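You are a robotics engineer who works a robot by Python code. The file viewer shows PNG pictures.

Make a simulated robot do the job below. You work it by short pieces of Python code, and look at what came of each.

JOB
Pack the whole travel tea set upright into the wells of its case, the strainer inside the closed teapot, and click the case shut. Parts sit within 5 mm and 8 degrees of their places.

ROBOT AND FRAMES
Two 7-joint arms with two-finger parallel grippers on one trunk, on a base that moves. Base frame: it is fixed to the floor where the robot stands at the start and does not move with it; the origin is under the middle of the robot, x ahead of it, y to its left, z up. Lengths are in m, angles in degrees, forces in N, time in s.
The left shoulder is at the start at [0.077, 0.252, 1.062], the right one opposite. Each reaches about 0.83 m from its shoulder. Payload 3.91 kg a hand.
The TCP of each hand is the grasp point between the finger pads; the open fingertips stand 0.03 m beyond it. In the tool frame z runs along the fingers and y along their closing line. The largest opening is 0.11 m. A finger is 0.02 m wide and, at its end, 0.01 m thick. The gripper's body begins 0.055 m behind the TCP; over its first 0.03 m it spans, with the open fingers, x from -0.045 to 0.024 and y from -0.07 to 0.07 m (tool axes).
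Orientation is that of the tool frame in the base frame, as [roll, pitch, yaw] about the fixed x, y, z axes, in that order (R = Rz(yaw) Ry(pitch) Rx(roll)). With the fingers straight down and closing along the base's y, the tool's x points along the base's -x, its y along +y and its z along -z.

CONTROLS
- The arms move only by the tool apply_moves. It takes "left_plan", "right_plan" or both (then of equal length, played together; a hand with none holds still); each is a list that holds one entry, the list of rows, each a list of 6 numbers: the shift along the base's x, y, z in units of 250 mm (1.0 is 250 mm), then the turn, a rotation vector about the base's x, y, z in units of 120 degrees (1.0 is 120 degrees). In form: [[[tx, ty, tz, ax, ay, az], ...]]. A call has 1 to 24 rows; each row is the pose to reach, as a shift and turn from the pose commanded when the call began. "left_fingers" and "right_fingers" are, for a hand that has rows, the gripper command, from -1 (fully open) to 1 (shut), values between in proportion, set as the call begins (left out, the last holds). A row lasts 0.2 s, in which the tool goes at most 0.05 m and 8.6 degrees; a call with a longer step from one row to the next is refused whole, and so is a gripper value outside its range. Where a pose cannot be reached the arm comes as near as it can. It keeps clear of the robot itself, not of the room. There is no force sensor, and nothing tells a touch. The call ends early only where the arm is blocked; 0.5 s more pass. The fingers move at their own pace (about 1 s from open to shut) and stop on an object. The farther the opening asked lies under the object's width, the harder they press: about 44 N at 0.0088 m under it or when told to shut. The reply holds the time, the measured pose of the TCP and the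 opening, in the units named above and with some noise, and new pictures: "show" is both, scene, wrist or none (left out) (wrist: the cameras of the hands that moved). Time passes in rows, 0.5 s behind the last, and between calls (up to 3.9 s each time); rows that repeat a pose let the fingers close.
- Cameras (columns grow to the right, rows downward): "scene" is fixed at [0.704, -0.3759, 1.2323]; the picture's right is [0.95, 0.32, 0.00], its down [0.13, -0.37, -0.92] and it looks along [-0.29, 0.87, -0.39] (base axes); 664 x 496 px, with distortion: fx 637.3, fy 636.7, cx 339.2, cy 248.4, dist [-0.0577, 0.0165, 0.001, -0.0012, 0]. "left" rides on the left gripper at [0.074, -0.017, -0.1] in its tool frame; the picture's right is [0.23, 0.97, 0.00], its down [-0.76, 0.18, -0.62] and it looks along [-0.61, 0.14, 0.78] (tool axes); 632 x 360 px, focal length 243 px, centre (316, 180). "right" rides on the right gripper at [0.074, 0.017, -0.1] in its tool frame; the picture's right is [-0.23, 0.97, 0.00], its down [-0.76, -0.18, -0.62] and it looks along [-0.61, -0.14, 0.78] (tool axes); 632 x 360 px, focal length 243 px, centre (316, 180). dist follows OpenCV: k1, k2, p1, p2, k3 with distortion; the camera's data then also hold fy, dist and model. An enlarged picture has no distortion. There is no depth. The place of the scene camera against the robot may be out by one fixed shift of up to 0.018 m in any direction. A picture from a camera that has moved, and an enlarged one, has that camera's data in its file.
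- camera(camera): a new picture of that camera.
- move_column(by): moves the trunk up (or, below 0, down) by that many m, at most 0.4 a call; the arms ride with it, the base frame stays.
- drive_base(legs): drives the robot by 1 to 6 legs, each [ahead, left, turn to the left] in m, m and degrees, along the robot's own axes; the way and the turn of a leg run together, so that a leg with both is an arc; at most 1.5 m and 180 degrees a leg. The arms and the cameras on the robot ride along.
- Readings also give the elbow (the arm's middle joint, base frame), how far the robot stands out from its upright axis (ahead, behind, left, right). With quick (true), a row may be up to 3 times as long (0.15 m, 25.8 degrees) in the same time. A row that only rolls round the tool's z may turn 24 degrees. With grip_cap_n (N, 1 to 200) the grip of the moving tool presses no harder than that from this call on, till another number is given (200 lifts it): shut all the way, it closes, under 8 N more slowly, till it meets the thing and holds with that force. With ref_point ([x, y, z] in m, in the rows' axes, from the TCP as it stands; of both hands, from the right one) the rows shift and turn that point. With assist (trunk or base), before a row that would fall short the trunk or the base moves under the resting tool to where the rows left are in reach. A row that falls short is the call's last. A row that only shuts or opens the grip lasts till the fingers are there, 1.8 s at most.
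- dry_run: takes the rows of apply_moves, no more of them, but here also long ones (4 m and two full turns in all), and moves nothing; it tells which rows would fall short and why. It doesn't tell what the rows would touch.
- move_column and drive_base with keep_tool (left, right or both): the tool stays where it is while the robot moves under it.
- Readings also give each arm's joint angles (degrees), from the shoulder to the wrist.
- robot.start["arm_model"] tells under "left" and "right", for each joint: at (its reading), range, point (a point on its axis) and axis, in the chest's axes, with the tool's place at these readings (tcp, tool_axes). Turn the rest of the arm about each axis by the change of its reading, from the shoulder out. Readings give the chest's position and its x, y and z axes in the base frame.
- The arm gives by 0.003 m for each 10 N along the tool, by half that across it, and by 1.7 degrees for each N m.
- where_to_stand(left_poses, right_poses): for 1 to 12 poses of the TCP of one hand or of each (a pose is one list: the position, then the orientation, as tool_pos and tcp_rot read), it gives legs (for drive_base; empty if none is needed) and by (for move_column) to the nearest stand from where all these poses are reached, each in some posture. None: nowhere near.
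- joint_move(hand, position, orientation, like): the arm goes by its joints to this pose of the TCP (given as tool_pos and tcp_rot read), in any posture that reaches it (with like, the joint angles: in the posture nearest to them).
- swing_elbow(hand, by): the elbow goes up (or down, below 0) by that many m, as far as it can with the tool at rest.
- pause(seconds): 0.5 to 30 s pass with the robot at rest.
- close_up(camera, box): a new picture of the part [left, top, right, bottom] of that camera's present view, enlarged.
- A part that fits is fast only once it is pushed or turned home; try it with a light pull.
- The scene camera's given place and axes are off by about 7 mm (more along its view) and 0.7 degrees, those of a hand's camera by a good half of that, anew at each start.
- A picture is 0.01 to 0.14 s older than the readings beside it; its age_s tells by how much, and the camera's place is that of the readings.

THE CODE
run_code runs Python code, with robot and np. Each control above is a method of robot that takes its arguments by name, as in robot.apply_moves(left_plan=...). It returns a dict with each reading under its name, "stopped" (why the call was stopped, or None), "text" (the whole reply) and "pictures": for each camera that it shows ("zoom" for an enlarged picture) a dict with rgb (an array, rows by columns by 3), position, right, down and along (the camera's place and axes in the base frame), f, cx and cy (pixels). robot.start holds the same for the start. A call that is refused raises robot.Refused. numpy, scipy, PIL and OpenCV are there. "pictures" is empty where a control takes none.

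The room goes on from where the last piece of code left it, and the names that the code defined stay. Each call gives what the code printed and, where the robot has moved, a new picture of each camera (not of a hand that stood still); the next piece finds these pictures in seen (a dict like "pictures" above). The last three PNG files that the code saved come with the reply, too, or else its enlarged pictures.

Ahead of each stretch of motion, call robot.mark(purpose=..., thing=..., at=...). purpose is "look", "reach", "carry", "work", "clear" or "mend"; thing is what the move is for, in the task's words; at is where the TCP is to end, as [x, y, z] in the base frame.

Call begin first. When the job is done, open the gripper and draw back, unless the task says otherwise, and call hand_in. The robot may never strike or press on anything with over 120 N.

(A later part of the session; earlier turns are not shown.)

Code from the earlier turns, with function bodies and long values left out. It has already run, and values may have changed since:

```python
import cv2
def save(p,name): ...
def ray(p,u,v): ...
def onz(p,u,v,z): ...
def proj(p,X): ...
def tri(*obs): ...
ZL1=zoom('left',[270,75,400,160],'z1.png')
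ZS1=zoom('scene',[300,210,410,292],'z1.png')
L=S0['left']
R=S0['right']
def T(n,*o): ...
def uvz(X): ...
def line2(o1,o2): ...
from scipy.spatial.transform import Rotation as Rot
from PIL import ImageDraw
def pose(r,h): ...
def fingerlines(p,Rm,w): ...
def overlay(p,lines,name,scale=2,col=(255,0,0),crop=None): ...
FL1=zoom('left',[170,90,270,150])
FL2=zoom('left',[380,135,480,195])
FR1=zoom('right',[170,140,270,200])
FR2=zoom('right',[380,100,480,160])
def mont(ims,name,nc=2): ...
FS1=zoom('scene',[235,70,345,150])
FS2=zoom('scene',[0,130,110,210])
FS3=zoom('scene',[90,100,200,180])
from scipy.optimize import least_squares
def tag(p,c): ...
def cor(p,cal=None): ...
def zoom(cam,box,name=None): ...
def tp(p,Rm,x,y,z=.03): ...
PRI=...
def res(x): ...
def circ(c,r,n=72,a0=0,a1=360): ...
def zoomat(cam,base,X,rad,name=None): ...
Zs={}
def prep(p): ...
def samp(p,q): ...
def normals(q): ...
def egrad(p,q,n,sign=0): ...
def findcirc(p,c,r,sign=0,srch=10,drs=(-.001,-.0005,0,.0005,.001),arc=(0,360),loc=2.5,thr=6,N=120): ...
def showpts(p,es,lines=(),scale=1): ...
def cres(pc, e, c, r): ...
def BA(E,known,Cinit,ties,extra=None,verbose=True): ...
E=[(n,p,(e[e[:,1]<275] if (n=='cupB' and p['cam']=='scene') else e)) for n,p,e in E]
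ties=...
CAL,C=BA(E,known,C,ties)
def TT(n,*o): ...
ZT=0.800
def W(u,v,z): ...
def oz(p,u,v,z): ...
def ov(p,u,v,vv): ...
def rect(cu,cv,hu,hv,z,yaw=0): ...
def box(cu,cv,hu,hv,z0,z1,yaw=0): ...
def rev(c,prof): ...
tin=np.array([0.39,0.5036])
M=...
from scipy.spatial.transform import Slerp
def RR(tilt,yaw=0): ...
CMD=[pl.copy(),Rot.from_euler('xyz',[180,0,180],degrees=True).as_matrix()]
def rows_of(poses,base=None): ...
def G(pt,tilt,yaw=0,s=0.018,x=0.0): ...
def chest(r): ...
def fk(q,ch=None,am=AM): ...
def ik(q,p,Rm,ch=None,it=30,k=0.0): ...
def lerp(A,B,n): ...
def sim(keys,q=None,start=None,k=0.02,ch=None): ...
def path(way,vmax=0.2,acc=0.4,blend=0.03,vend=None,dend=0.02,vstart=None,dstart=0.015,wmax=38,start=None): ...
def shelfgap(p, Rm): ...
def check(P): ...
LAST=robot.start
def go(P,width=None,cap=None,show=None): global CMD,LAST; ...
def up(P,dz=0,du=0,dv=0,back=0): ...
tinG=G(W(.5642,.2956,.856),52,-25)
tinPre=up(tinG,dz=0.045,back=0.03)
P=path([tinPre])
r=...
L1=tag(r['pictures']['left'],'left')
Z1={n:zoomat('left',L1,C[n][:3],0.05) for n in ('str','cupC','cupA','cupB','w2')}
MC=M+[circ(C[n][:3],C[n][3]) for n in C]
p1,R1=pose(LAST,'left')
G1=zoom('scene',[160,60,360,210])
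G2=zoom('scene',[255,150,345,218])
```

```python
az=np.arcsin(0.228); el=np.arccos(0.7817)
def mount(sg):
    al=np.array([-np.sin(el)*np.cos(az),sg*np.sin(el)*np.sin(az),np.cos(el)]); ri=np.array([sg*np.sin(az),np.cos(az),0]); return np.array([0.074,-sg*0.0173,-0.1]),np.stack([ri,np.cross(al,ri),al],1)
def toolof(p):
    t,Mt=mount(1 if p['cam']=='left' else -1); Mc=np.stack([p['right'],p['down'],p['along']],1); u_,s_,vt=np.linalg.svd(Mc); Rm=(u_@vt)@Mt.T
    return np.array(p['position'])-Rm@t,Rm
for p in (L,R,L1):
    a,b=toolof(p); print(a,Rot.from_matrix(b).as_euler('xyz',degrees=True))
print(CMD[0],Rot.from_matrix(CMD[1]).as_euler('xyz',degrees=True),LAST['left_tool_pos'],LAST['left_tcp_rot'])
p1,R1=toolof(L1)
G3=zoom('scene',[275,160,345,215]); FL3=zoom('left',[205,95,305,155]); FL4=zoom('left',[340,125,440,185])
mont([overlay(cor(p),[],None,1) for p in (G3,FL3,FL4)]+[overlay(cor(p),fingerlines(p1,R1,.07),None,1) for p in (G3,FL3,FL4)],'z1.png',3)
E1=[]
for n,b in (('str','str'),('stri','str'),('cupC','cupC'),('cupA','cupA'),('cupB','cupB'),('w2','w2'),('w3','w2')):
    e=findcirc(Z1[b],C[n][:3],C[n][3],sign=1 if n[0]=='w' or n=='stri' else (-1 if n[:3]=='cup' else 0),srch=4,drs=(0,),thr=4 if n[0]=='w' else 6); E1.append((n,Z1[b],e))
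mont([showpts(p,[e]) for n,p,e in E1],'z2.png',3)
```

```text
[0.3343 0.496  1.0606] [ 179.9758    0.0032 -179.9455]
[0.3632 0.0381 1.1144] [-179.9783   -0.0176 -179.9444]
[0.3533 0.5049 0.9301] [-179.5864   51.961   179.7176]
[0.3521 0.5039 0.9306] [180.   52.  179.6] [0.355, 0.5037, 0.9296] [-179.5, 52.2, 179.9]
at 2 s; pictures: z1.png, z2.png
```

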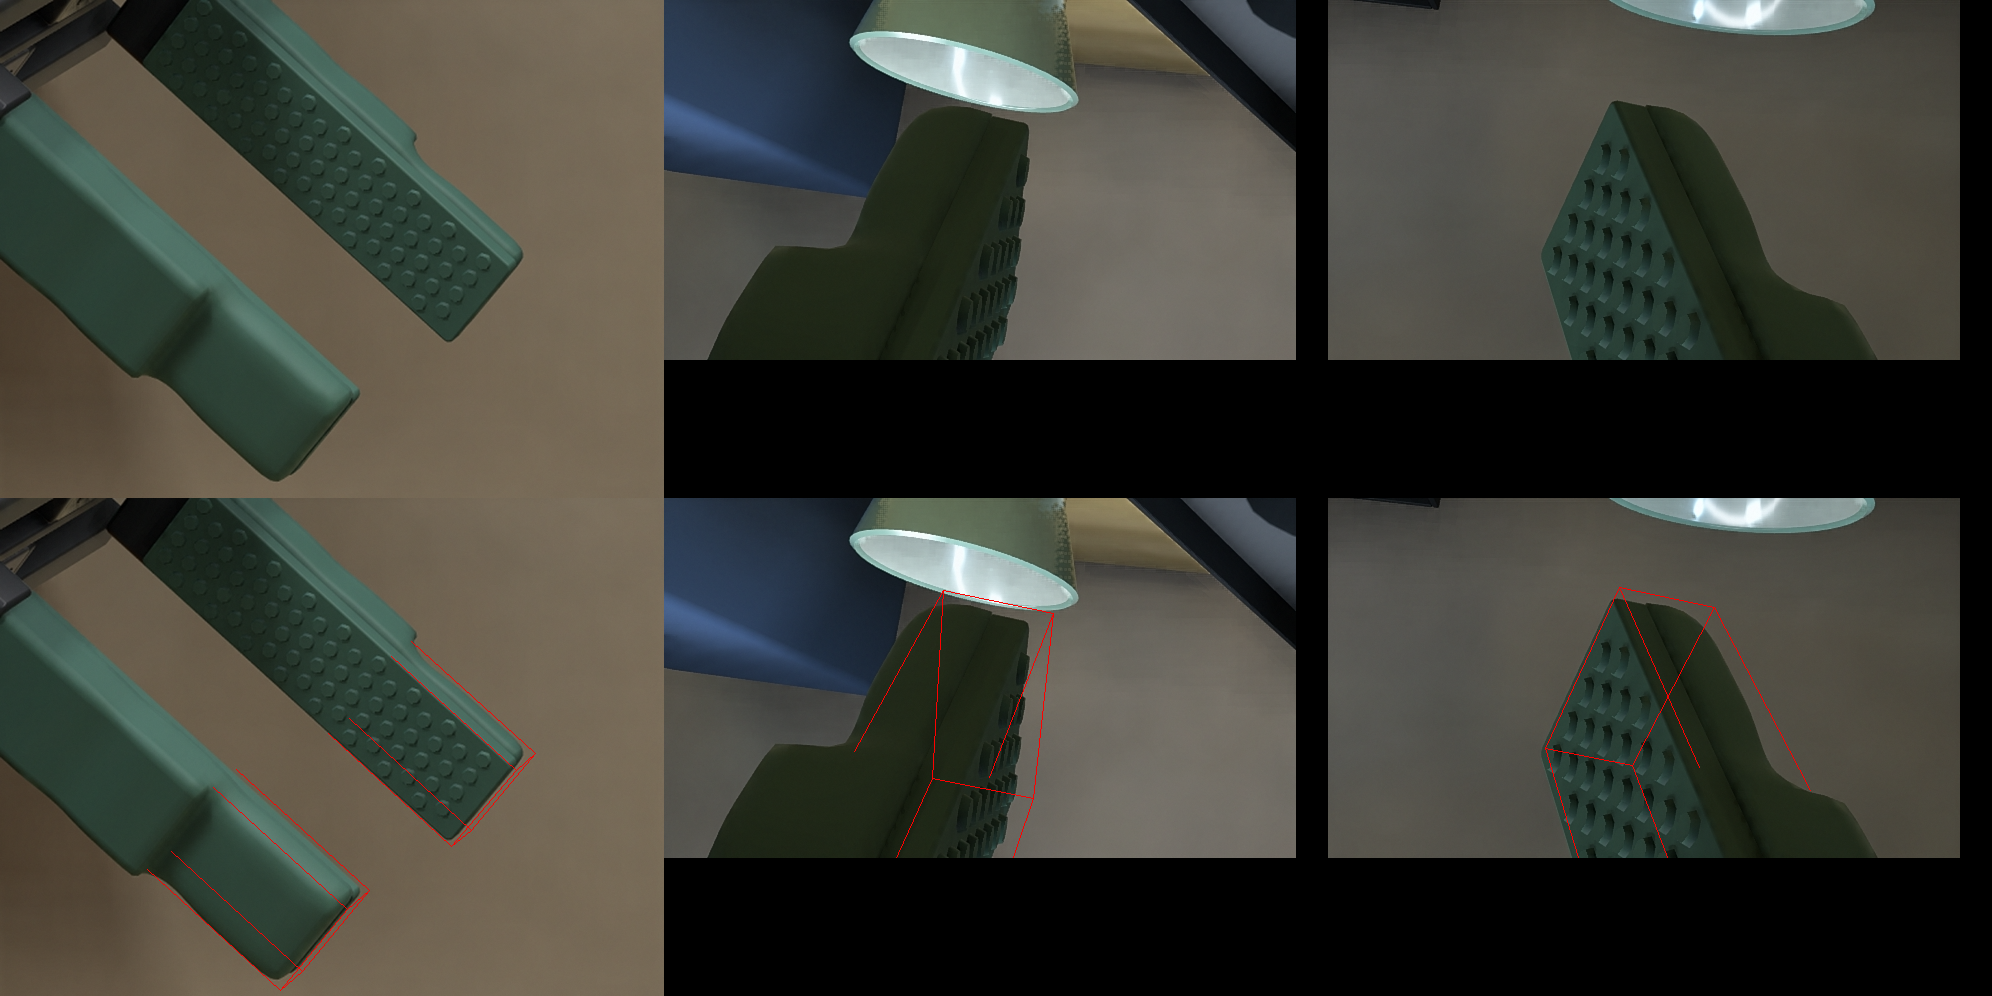

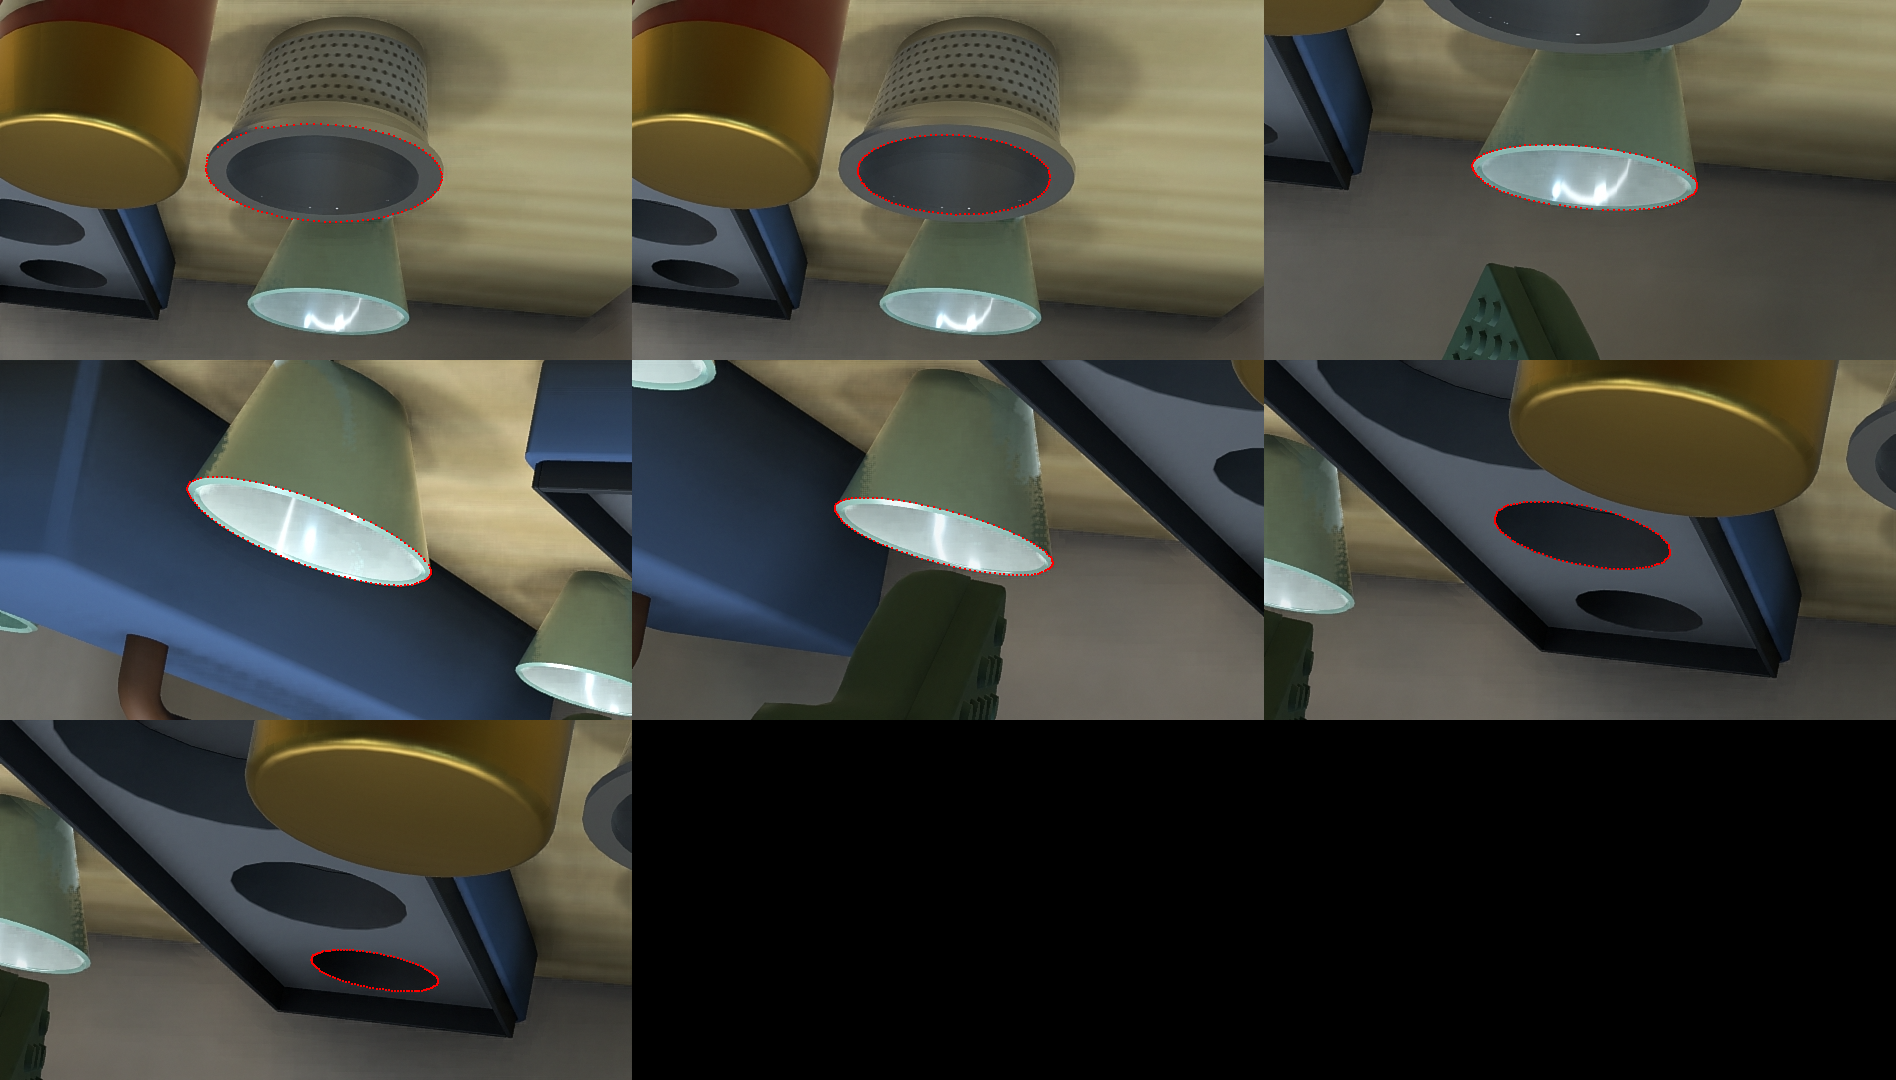

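```python
KN=[(FL1,L,1,-1,.11,(352,106)),(FL1,L,-1,-1,.11,(352,292)),(FL2,L,1,1,.11,(232,79)),(FL2,L,-1,1,.11,(146,231)),
(FR1,R,1,-1,.11,(360,90)),(FR1,R,-1,-1,.11,(436,230)),(FR2,R,1,1,.11,(188,107)),(FR2,R,-1,1,.11,(187,280)),
(FS1,L,1,1,.11,(378,289)),(FS1,L,-1,1,.11,(449,294)),(FS3,R,1,1,.11,(266,352)),(FS3,R,-1,1,.11,(376,363)),(FS1,L,-1,-1,.11,(272,386)),(FS2,R,-1,-1,.11,(400,407)),
(G3,L1,1,1,.07,(449,343)),(G3,L1,-1,1,.07,(509,270)),(G3,L1,-1,-1,.07,(360,393)),(FL3,L1,1,-1,.07,(1029-664,123)),(FL4,L1,1,1,.07,(1613-1328,99)),(FL4,L1,-1,1,.07,(1540-1328,255))]
FG=np.array([.0097,.03,.0005])
def BA(E,KN,Cinit,ties,verbose=True):
    cn=list(Cinit); TP=[toolof(k[1]) for k in KN]
    def unpack(x): return {'scene':x[:6],'left':x[6:12],'right':x[12:18]},x[18:21],dict(zip(cn,x[21:].reshape(-1,4)))
    def kres(cal,fg):
        out=[]
        for (p,_,sx,sy,w,uv),(t,Rm) in zip(KN,TP):
            X=t+Rm@[sx*fg[0],sy*(w/2+fg[2]),fg[1]]; out.append((proj(cor(p,cal),X)[0]-uv)/(p['f']*0.001/np.linalg.norm(X-p['position'])))
        return np.array(out)
    def res(x):
        cal,fg,Cc=unpack(x); r=[cal[k]/PRI[k] for k in cal]+[(fg-[.0097,.03,.0005])/[.0005,.001,.0007],kres(cal,fg).ravel()/0.4]
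        for n,p,e in E: r.append(cres(cor(p,cal),e,Cc[n][:3],Cc[n][3])/(1.0*np.sqrt(max(len(e),8)/8)))
        for a,b,idx in ties: r.append((Cc[a][idx]-Cc[b][idx])/0.0001)
        return np.concatenate(r)
    s=least_squares(res,np.r_[CAL['scene'],CAL['left'],CAL['right'],FG,np.concatenate([Cinit[n] for n in cn])],loss='soft_l1',x_scale=0.01)
    cal,fg,Cc=unpack(s.x); sd=np.sqrt(np.diag(np.linalg.inv(s.jac.T@s.jac)))
    if verbose:
        for i,k in enumerate(cal): print(k,np.round(cal[k][:3]*1000,1),np.round(np.degrees(cal[k][3:]),2),'sd',np.round(sd[6*i:6*i+3]*1000,1),np.round(np.degrees(sd[6*i+3:6*i+6]),2))
        print('fg',fg)
        for i,n in enumerate(cn): print(n,Cc[n],uvz(Cc[n][:3]),'sd',np.round(sd[21+4*i:25+4*i]*1000,1))
        print([(n,p['cam'][0],round(float(np.median(np.abs(cres(cor(p,cal),e,Cc[n][:3],Cc[n][3])))),2)) for n,p,e in E])
        print(np.round(kres(cal,fg),1).tolist())
    return cal,fg,Cc
E=E+E1
CAL,FG,C=BA(E,KN,C,ties)
# silhouette fit of an upright body of revolution
def sil(pc,c,prof,N=90):
    q=np.vstack([proj(pc,circ([c[0],c[1],c[2]+z],r,N)) for z,r in prof]); h=cv2.convexHull(q.astype(np.float32))[:,0]; return h
def drawsil(p,items,scale=1,lines=()):
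    im=overlay(cor(p),lines,None,scale,col=(255,255,0)); d=ImageDraw.Draw(im)
    for c,prof in items:
        h=sil(cor(p),c,prof)*scale; d.line([tuple(x) for x in h]+[tuple(h[0])],fill=(255,0,0))
    return im
TT('tin',(ZS1,162,101),(ZL1,238,177),(Z1['tin'],1574-1264,581-360))
TINP=[(0,.018),(.0015,.0194),(.054,.0194),(.054,.02),(.0685,.02),(.0705,.0185)]
tin=TT('tin',(ZS1,162,101),(ZL1,238,177))[:2]
mont([drawsil(p,[([*tin,ZT],TINP)]) for p in (ZS1,Zs['tin','L'],Z1['tin'])],'z1.png',3)
```

```text
scene [ 9.7 -2.1 -8.5] [-0.16 -0.28 -0.27] sd [0.9 0.6 1. ] [0.03 0.05 0.05]
left [-3.1  0.1  3.7] [-0.15 -0.22  0.01] sd [0.2 0.3 0.3] [0.05 0.06 0.04]
right [ 0.4 -2.7 -3.7] [ 0.15 -0.21 -0.32] sd [0.3 0.4 0.6] [0.07 0.05 0.03]
fg [0.0097 0.0295 0.001 ]
str [0.4515 0.5788 0.8316 0.0305] [0.6514 0.3384 0.8316] sd [0.2 0.3 0.2 0.1]
stri [0.4515 0.5788 0.8316 0.0249] [0.6514 0.3384 0.8316] sd [0.2 0.3 0.2 0.1]
cupC [0.5393 0.6287 0.8397 0.0296] [0.7521 0.3471 0.8397] sd [0.3 0.4 0.2 0.1]
cupA [0.5227 0.3551 0.8396 0.0295] [0.6231 0.1052 0.8396] sd [0.3 0.3 0.2 0.1]
cupB [0.628  0.4174 0.8396 0.0295] [0.7447 0.1181 0.8396] sd [0.3 0.3 0.2 0.1]
w1 [0.498  0.4777 0.8223 0.0348] [0.6517 0.227  0.8223] sd [0.2 0.3 0.2 0.1]
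w2 [0.57   0.5106 0.8223 0.0247] [0.7309 0.227  0.8223] sd [0.3 0.3 0.2 0.1]
w3 [0.6293 0.5376 0.8223 0.0211] [0.796  0.2269 0.8223] sd [0.3 0.3 0.2 0.1]
pot [0.6416 0.1736 0.8557 0.031 ] [ 0.6556 -0.1093  0.8557] sd [0.4 0.3 0.4 0.1]
poti [0.6416 0.1735 0.8557 0.028 ] [ 0.6556 -0.1093  0.8557] sd [0.4 0.3 0.4 0.1]
[('str', 's', 0.19), ('str', 'l', 0.16), ('stri', 's', 0.17), ('stri', 'l', 0.15), ('cupC', 's', 0.52), ('cupC', 'l', 0.26), ('cupA', 's', 0.34), ('cupA', 'l', 0.56), ('cupA', 'r', 0.31), ('cupB', 's', 0.49), ('cupB', 'l', 0.3), ('cupB', 'r', 0.25), ('w1', 's', 0.32), ('w1', 'l', 0.36), ('w2', 's', 0.27), ('w2', 'l', 0.28), ('w2', 'r', 0.24), ('w3', 's', 0.28), ('w3', 'l', 0.31), ('w3', 'r', 0.3), ('pot', 's', 0.2), ('pot', 'r', 0.39), ('poti', 's', 0.11), ('poti', 'r', 0.24), ('str', 'l', 0.29), ('stri', 'l', 0.19), ('cupC', 'l', 0.38), ('cupA', 'l', 0.87), ('cupB', 'l', 1.08), ('w2', 'l', 0.38), ('w3', 'l', 0.31)]
[[-0.1, -0.0], [-0.1, 0.0], [-0.0, 0.1], [0.1, -0.2], [0.0, -0.1], [0.0, 0.0], [-0.2, 0.1], [-0.1, 0.1], [-0.2, 0.3], [-0.8, 0.3], [0.1, -0.2], [-0.2, -0.1], [0.0, 0.3], [0.2, -0.3], [-0.0, -0.1], [0.4, -0.3], [0.2, -0.2], [-0.1, 0.1], [0.1, 0.1], [0.2, 0.0]]
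tin [0.3897 0.5056 0.8689] [0.5648 0.2974 0.8689] [0.8 0.3 0.5]
tin [0.3898 0.5056 0.8692] [0.5649 0.2975 0.8692] [0.5 0.5]
at 2 s; pictures: z1.png
```

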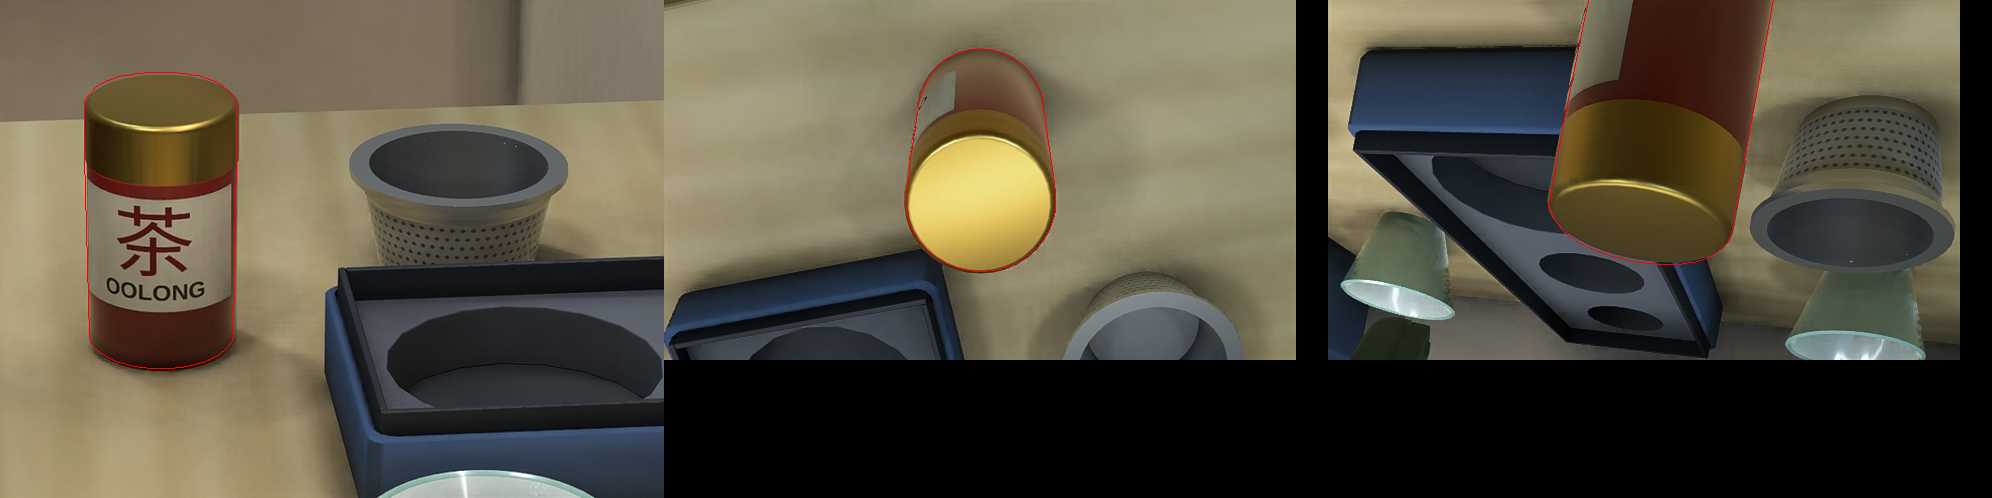

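```python
ZT=0.799
CMD[0]=CMD[0]+np.array([-.0003,.0011,-.0013])
def actual():
    p=tag(robot.camera(camera='left')['pictures']['left'],'left'); t,Rm=toolof(p)
    print('actual',uvz(t),'err mm',np.round(uvz(t-CMD[0])*1000,1),'rot',np.round(uvz(Rot.from_matrix(Rm@CMD[1].T).as_rotvec(degrees=True)),2)); return p,t,Rm
tinG=G(W(.5650,.2975,.855),52,-25)
robot.mark(purpose='reach',thing='tea tin',at=tinG[0].tolist())
P=path([tinG],vmax=0.12); r=go(P)
r=go([tuple(CMD)],width=0,cap=20)
Lc,tc,Rc=actual()
```

```text
t 3.8 stop None tcp [0.5467 0.3039 0.8913] err mm [-5.4  0.4 25.2] rot [ 2.64 -4.45  0.04] w 0.0697 q [111.5, 121.9, -98.5, 136.7, 43.7, -25.1, 40.3] elb [0.16 0.53 1.09] chest [0.0566, -0.0049, 1.0742]
{"left joints allow a turn about the tool's z of": [350.0, -170.0]}
t 7.4 stop None tcp [0.5536 0.3025 0.8667] err mm [ 1.4 -1.   0.6] rot [-0.04 -0.09 -0.  ] w 0.0 q [108.7, 119.3, -98.9, 133.8, 48.0, -22.8, 39.6] elb [0.18 0.53 1.09] chest [0.0597, -0.001, 1.0739]
{"left joints allow a turn about the tool's z of": [350.0, -170.0]}
actual [0.5542 0.3052 0.8662] err mm [2.  1.7 0.1] rot [-0.01  0.07 -0.14]
at 7 s; pictures: scene, left
```

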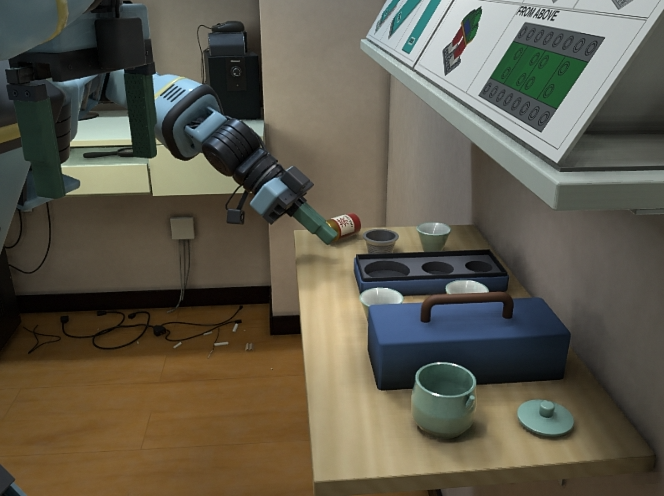

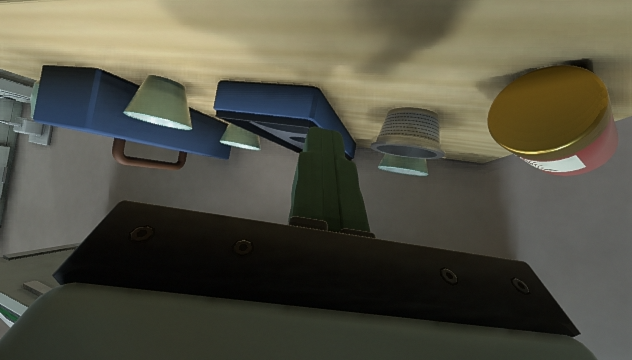

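```python
S2=tag(seen['scene'],'scene'); L2=Lc
A1=zoom('scene',[290,185,420,282]); A2=zoom('left',[460,40,632,200]); A3=zoom('left',[340,90,480,190]); A4=zoom('left',[200,60,370,175])
MC=[circ(C[n][:3],C[n][3]) for n in C]+[circ([*tin,ZT],.0194)]
mont([overlay(cor(p),MC,None,1) for p in (A1,A2,A3,A4)],'z1.png')
qa=np.array([100.0,128.2,-82.5,138.3,70.9,-22.8,25.7]); qb=np.array([108.7,119.3,-98.9,133.8,48.0,-22.8,39.6]); qc=np.array([111.5,121.9,-98.5,136.7,43.7,-25.1,40.3])
for t in np.linspace(0,1,6):
    x,Rx,Pp,A=fk(qa+(qb-qa)*t); print(round(t,1),uvz(x),'finger+',uvz(x+Rx@[.01,.04,.03]),'finger-',uvz(x+Rx@[.01,-.04,.03]))
x,Rx,Pp,A=fk(qc); print('blocked',uvz(x),uvz(x+Rx@[.01,.04,.03]),uvz(x+Rx@[.01,-.04,.03]))
for nm,c in (('f+',[.01,.04,.03]),('f-',[.01,-.04,.03]),('mid',[0,0,0]),('cam',[.085,-.017,-.1])):
    print(nm,np.round(np.cross(A,x+Rx@c-Pp)[:,2],3))
print(qc-qb)
print([np.round(uvz(p),4) for p,_ in P])
```

```text
0.0 [0.5313 0.3119 0.9289] finger+ [0.5641 0.3405 0.9024] finger- [0.53   0.2682 0.9028]
0.2 [0.5361 0.3121 0.916 ] finger+ [0.5688 0.3409 0.8894] finger- [0.5351 0.2683 0.89  ]
0.4 [0.5408 0.3114 0.903 ] finger+ [0.5733 0.3402 0.8764] finger- [0.5399 0.2675 0.877 ]
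0.6 [0.5452 0.3097 0.8901] finger+ [0.5778 0.3386 0.8635] finger- [0.5443 0.2659 0.8641]
0.8 [0.5494 0.3072 0.8773] finger+ [0.582  0.3361 0.8508] finger- [0.5484 0.2635 0.8511]
1.0 [0.5533 0.3039 0.8647] finger+ [0.5861 0.3327 0.8383] finger- [0.5522 0.2603 0.8383]
blocked [0.5503 0.3056 0.8856] [0.5848 0.3356 0.863 ] [0.5512 0.2632 0.8573]
f+ [ 0.316  0.055  0.422  0.037 -0.09   0.107 -0.033]
f- [ 0.316  0.04   0.38   0.061 -0.016  0.137  0.032]
mid [ 0.297  0.047  0.384  0.048 -0.047  0.109 -0.   ]
cam [0.166 0.045 0.265 0.043 0.001 0.021 0.008]
[ 2.8  2.6  0.4  2.9 -4.3 -2.3  0.7]
[array([0.532 , 0.3119, 0.9237]), array([0.5377, 0.3095, 0.9074]), array([0.5445, 0.3067, 0.888 ]), array([0.5502, 0.3043, 0.8717]), array([0.5521, 0.3035, 0.8661])]
at 7 s; pictures: z1.png
```

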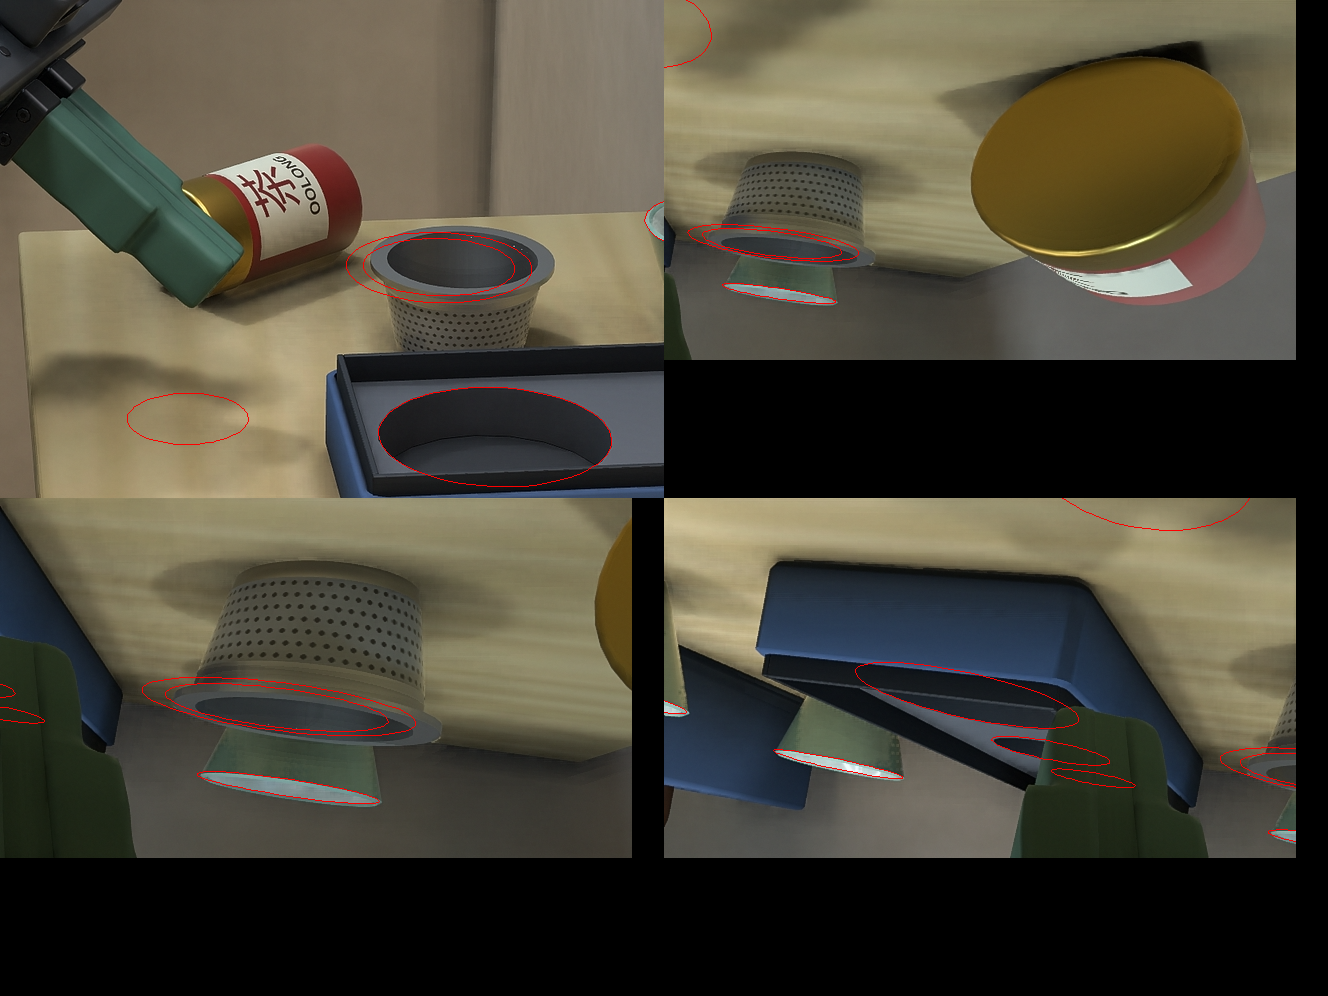

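```python
def cyl(c,ax,prof,N=60):
    ax=np.array(ax,float); ax/=np.linalg.norm(ax); e1=np.cross(ax,[0.3,0.1,1.]); e1/=np.linalg.norm(e1); e2=np.cross(ax,e1); a=np.linspace(0,2*np.pi,N)[:,None]
    return [c+z*ax+r*(np.cos(a)*e1+np.sin(a)*e2) for z,r in prof]
def hullres(pc,rings,e):
    q=np.vstack([proj(pc,x) for x in rings]).astype(np.float64); 
    from scipy.spatial import ConvexHull
    h=ConvexHull(q).equations; return (np.array(e,float)@h[:,:2].T+h[:,2]).max(1)
eS=[(200,177),(250,161),(300,146),(330,146),(355,170),(362,205),(355,238),(340,254),(300,268),(250,284),(225,294),(184,183)]
eL=[(971-664,180),(990-664,130),(1050-664,80),(1140-664,57),(1200-664,64),(1238-664,105),(1255-664,165),(1265-664,235),(1240-664,280),(1150-664,304),(1080-664,286),(1000-664,232)]
def f(x):
    ax=np.array([np.cos(x[3])*np.cos(x[4]),np.sin(x[3])*np.cos(x[4]),np.sin(x[4])]); rg=cyl(x[:3],ax,TINP)
    return np.r_[hullres(cor(A1),rg,eS),hullres(cor(A2),rg,eL)]
best=min((least_squares(f,np.r_[W(.62,.42,z0),a0,e0],x_scale=[.01]*3+[.2]*2) for z0 in (.82,.84) for a0 in (-2.5,-2,-1.7) for e0 in (0,-.3)),key=lambda s:s.cost)
x=best.x; ax=np.array([np.cos(x[3])*np.cos(x[4]),np.sin(x[3])*np.cos(x[4]),np.sin(x[4])]); print(uvz(x[:3]),uvz(x[:3]+.07*ax),uvz(ax),np.round(best.fun,1))
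B1=zoom('scene',[290,185,420,282]); B2=zoom('left',[460,40,632,200])
mont([overlay(cor(p),cyl(x[:3],ax,TINP),None,1) for p in (B1,B2)],'z1.png')
print(np.abs(B1['rgb'].astype(int)-A1['rgb']).mean(),B1['age_s'],A1['age_s'])
```

```text
[0.6266 0.4388 0.82  ] [0.5713 0.3959 0.8189] [-0.7903 -0.6125 -0.0163] [ 1.6  1.  -0.5  0.1  1.6 -1.2  1.   7.   5.2  1.7  1.9  1.1  4.   1.4 -0.5 -2.   2.5  1.8  2.2 -0.1  5.4  0.3  3.6  3. ]
0.8107066821502878 0.034 0.034
at 7 s; pictures: z1.png
```

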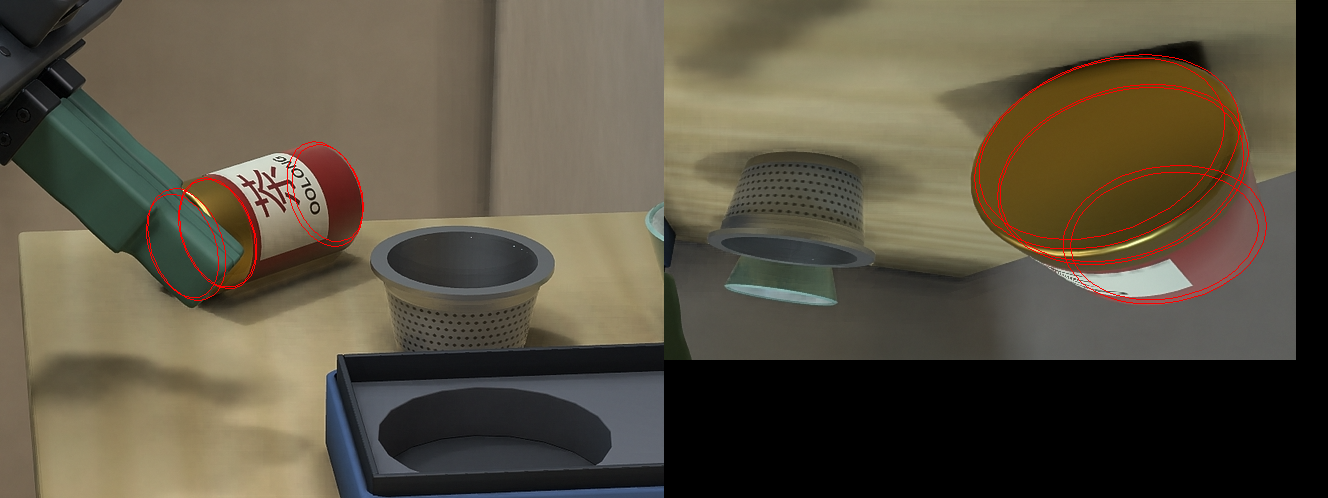

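```python
tb=x[:3].copy(); tax=ax.copy(); tax[2]=0; tax/=np.linalg.norm(tax); tb[2]=ZT+.0197
yawt=np.degrees(np.arctan2(uvz(tax)[1],uvz(tax)[0])); print(yawt)
tinG=G(tb+0.052*tax,-38,yawt,s=0.020)
tinPre=up(tinG,dz=0.03,back=0.045)
w3=C['w3'][:3]; ZF=0.8062
tinPl=G([w3[0],w3[1],ZF+.052],52,-15,s=0.020)
mid=(W(.545,.34,.925),Slerp([0,1],Rot.from_matrix([CMD[1],tinPre[1]]))(0.35).as_matrix())
P=path([mid,tinPre],blend=0.06,wmax=40); check(P)
qn=np.array(LAST['left_joint angles'])
sim(P[::2]+[tinPre,tinG,up(tinG,dz=.08),up(tinPl,dz=.06,du=-.08),up(tinPl,dz=.04),tinPl],q=qn)
print(Rot.from_matrix(tinPre[1]@CMD[1].T).magnitude()*57.3,Rot.from_matrix(tinPre[1]@tinPl[1].T).magnitude()*57.3)
print([np.round(uvz(p+Rm@[.074,-.017,-.1]),3) for p,Rm in P[::2]])
```

```text
-142.22348643719164
20 rows; shelf gap 0.101; every row is in reach
[0.5519 0.3047 0.868 ] [105. 120. -95. 134.  48. -22.  39.] 0.0 elb [0.18 0.53 1.1 ] wr [0.418 0.368 0.987]
[0.5501 0.3138 0.8827] [ 87. 121. -80. 133.  64. -19.  21.] 0.0 elb [0.19 0.52 1.15] wr [0.426 0.375 1.013]
[0.5478 0.3258 0.902 ] [ 74. 126. -66. 131.  85. -21.  -7.] 0.0 elb [0.2 0.5 1.2] wr [0.438 0.379 1.047]
[0.5459 0.3372 0.9188] [ 75. 126. -61. 130.  93. -31. -27.] 0.0 elb [0.19 0.5  1.2 ] wr [0.448 0.378 1.076]
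[0.5463 0.3461 0.9214] [ 74. 125. -57. 129.  91. -40. -37.] 0.0 elb [0.2 0.5 1.2] wr [0.457 0.369 1.088]
[0.5478 0.3535 0.917 ] [ 72. 123. -54. 129.  86. -48. -46.] 0.0 elb [0.21 0.5  1.2 ] wr [0.465 0.357 1.088]
[0.5494 0.361  0.9126] [ 70. 121. -52. 129.  79. -54. -54.] 0.0 elb [0.23 0.5  1.19] wr [0.47  0.343 1.084]
[0.5509 0.3685 0.9082] [ 67. 120. -49. 130.  72. -59. -61.] 0.0 elb [0.24 0.5  1.19] wr [0.47  0.33  1.076]
[0.5525 0.376  0.9037] [ 63. 119. -48. 132.  64. -63. -68.] 0.0 elb [0.25 0.5  1.19] wr [0.467 0.318 1.063]
[0.5537 0.3817 0.9004] [ 60. 118. -48. 133.  57. -65. -73.] 0.0 elb [0.26 0.49 1.19] wr [0.462 0.312 1.051]
[0.5538 0.3824 0.8999] [ 60. 118. -48. 133.  56. -65. -74.] 0.0 elb [0.26 0.49 1.19] wr [0.461 0.311 1.05 ]
[0.5757 0.3994 0.8345] [ 56. 110. -54. 126.  45. -62. -71.] 0.0 elb [0.29 0.5  1.15] wr [0.483 0.328 0.984]
[0.5757 0.3994 0.9145] [ 60. 119. -46. 128.  59. -64. -80.] 0.0 elb [0.26 0.49 1.19] wr [0.483 0.328 1.064]
[0.7008 0.2309 0.9305] [ 74.  90. -44. 116.  51. -48.  52.] 0.0 elb [0.34 0.49 1.06] wr [0.556 0.27  1.048]
[0.7808 0.2309 0.9105] [ 78.  76. -43.  97.  53. -49.  36.] 0.0 elb [0.39 0.45 1.01] wr [0.636 0.27  1.028]
[0.7808 0.2309 0.8705] [ 74.  75. -45.  96.  49. -44.  39.] 0.0 elb [0.39 0.45 1.  ] wr [0.636 0.27  0.988]
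136.79020980032058 143.3764894953196
[array([0.433, 0.344, 0.872]), array([0.437, 0.367, 0.896]), array([0.446, 0.394, 0.931]), array([0.458, 0.415, 0.965]), array([0.474, 0.426, 0.986]), array([0.491, 0.43 , 0.999]), array([0.508, 0.427, 1.011]), array([0.522, 0.419, 1.019]), array([0.534, 0.407, 1.024]), array([0.54 , 0.395, 1.024])]
at 7 s; pictures: scene
```

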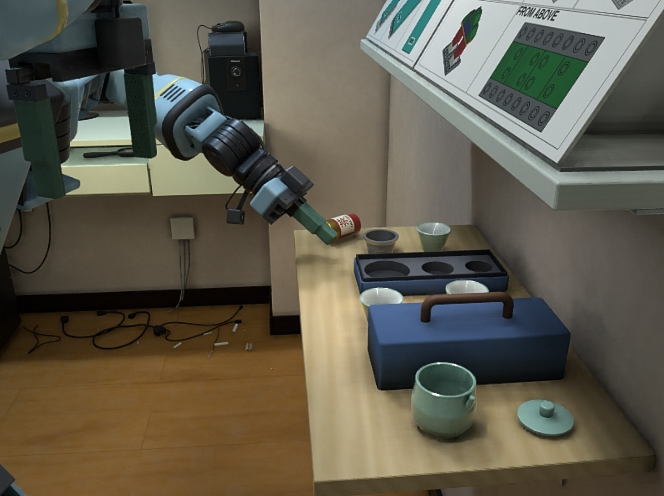

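```python
def bpts(x0,x1,y0,y1,z0,z1,d=0.005):
    g=np.meshgrid(*[np.linspace(a,b,max(2,int(abs(b-a)/d)+1)) for a,b in ((x0,x1),(y0,y1),(z0,z1))],indexing='ij'); return np.stack(g,-1).reshape(-1,3)
def handpts(w):
    h=w/2; o={}
    o['fing']=np.vstack([bpts(-.01,.01,s*h,s*(h+.01),0,.03,.003) for s in (-1,1)]+[bpts(-.011,.011,s*h,s*(h+.017),-.055,0.002) for s in (-1,1)])
    o['body']=np.vstack([bpts(-.024,.024,-.07,.07,-.095,-.055,.008),bpts(-.045,-.024,-.02,.02,-.1,-.058,.008)])
    o['cam']=np.array([.078,-.018,-.106])+bpts(-.016,.016,-.015,.015,-.016,.016,.008)
    return o
OBJ={'table':('box',.688,.141,.174,.32,.7,ZT),'case':('box',.7177,.227,.1115,.0465,ZT,.8313),'lid':('box',.709,.0012,.1115,.0465,ZT,.8615),'handle':('box',.709,.0012,.056,.006,.86,.8955),
'pot':('cyl',.6556,-.1093,.034,ZT,.8557),'plid':('cyl',.766,-.1175,.03,ZT,.808),'knob':('cyl',.766,-.1175,.008,ZT,.821),'cupA':('cyl',.6231,.1052,.0295,ZT,.8396),'cupB':('cyl',.7447,.1181,.0295,ZT,.8396),'cupC':('cyl',.7521,.3471,.0295,ZT,.8396),
'str':('cyl',.659,.343,.0305,ZT,.8316),'tin':('cyl',.599,.417,.04,ZT,.84),'shelf':('box',.755,.141,.105,.45,1.11,1.3),'wall':('box',.9,.141,.04,1,0,2)}
def sdf(o,Q):
    if o[0]=='box': d=np.stack([abs(Q[:,0]-o[1])-o[3],abs(Q[:,1]-o[2])-o[4],np.maximum(o[5]-Q[:,2],Q[:,2]-o[6])],1)
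    else: d=np.stack([np.hypot(Q[:,0]-o[1],Q[:,1]-o[2])-o[3],np.maximum(o[4]-Q[:,2],Q[:,2]-o[5])],1)
    return np.linalg.norm(np.maximum(d,0),axis=1)+np.minimum(d.max(1),0)
def clear(P,w,held=None,skip=(),start=None,thr=0.03):
    hp=handpts(w)
    if held is not None: hp['held']=held
    PP=[]; cur=start or tuple(CMD)
    for x_ in P: PP+=lerp(cur,x_,3); cur=x_
    out=[]
    for hn,h in hp.items():
        Q=np.vstack([uvz(p+h@Rm.T) for p,Rm in PP])
        for n,o in OBJ.items():
            if n in skip: continue
            d=sdf(o,Q); k=d.argmin()
            if d[k]<thr: out.append((round(float(d[k])*1000),hn,n,k//len(h)//3))
    print('clear mm:',sorted(out))
clear(P,.085)
robot.mark(purpose='mend',thing='tea tin',at=tinG[0].tolist())
r=go(P,width=0.085)
Lc,tc,Rc=actual()
```

```text
clear mm: [(29, 'fing', 'tin', np.int64(0))]
t 11.7 stop None tcp [0.5562 0.3827 0.9003] err mm [2.4 0.3 0.4] rot [ 0.13  0.35 -0.03] w 0.0849 q [56.6, 120.0, -45.6, 133.3, 56.3, -63.5, -73.3] elb [0.26 0.48 1.2 ] chest [0.0602, 0.0006, 1.0713]
{"left joints allow a turn about the tool's z of": [130.0, -260.0]}
actual [0.5543 0.3813 0.8992] err mm [ 0.4 -1.1 -0.7] rot [ 0.13  0.13 -0.21]
at 12 s; pictures: scene, left
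```

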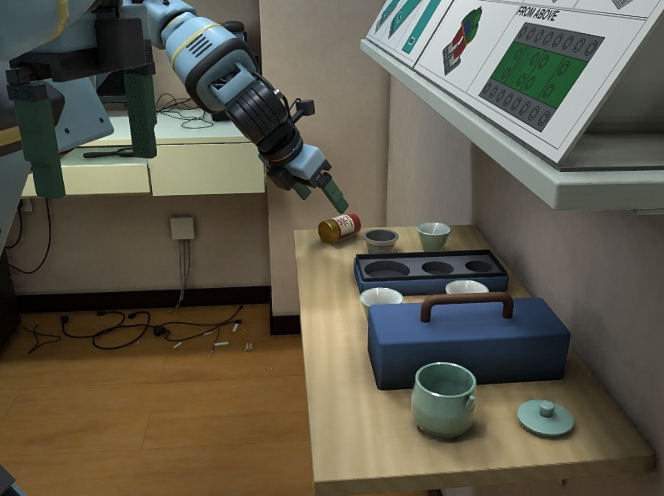

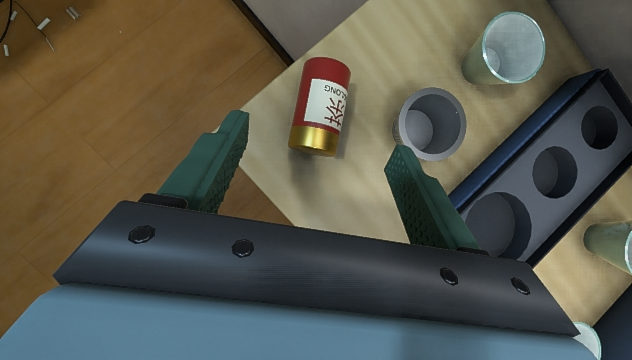

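```python
L3=Lc; S3=tag(seen['scene'],'scene')
C['str2']=np.r_[W(.659,.343,.8316),.0305]; C['str2i']=np.r_[W(.659,.343,.8316),.0249]
Z3={n:zoomat('left',L3,C[n][:3],0.045) for n in ('str2','cupC','w1','w2','w3')}
Z3['tin']=zoomat('left',L3,tb+.035*tax,0.05); B3=zoom('scene',[305,195,410,274])
E3=[]
for n,p in (('str2',Z3['str2']),('str2i',Z3['str2']),('cupC',Z3['cupC']),('w2',Z3['w2']),('w3',Z3['w3']),('str2',B3),('str2i',B3)):
    e=findcirc(p,C[n][:3],C[n][3],sign=1 if n[0]=='w' or n=='str2i' else (-1 if n[:3]=='cup' else 0),srch=14,drs=(0,),thr=4 if n[0]=='w' else 6); E3.append((n,p,e))
mont([showpts(p,[e],[circ(C[n][:3],C[n][3])]) for n,p,e in E3]+[overlay(cor(p),cyl(tb,tax,TINP),None,1) for p in (Z3['tin'],B3)],'z1.png',3)
```

```text
at 12 s; pictures: z1.png
```

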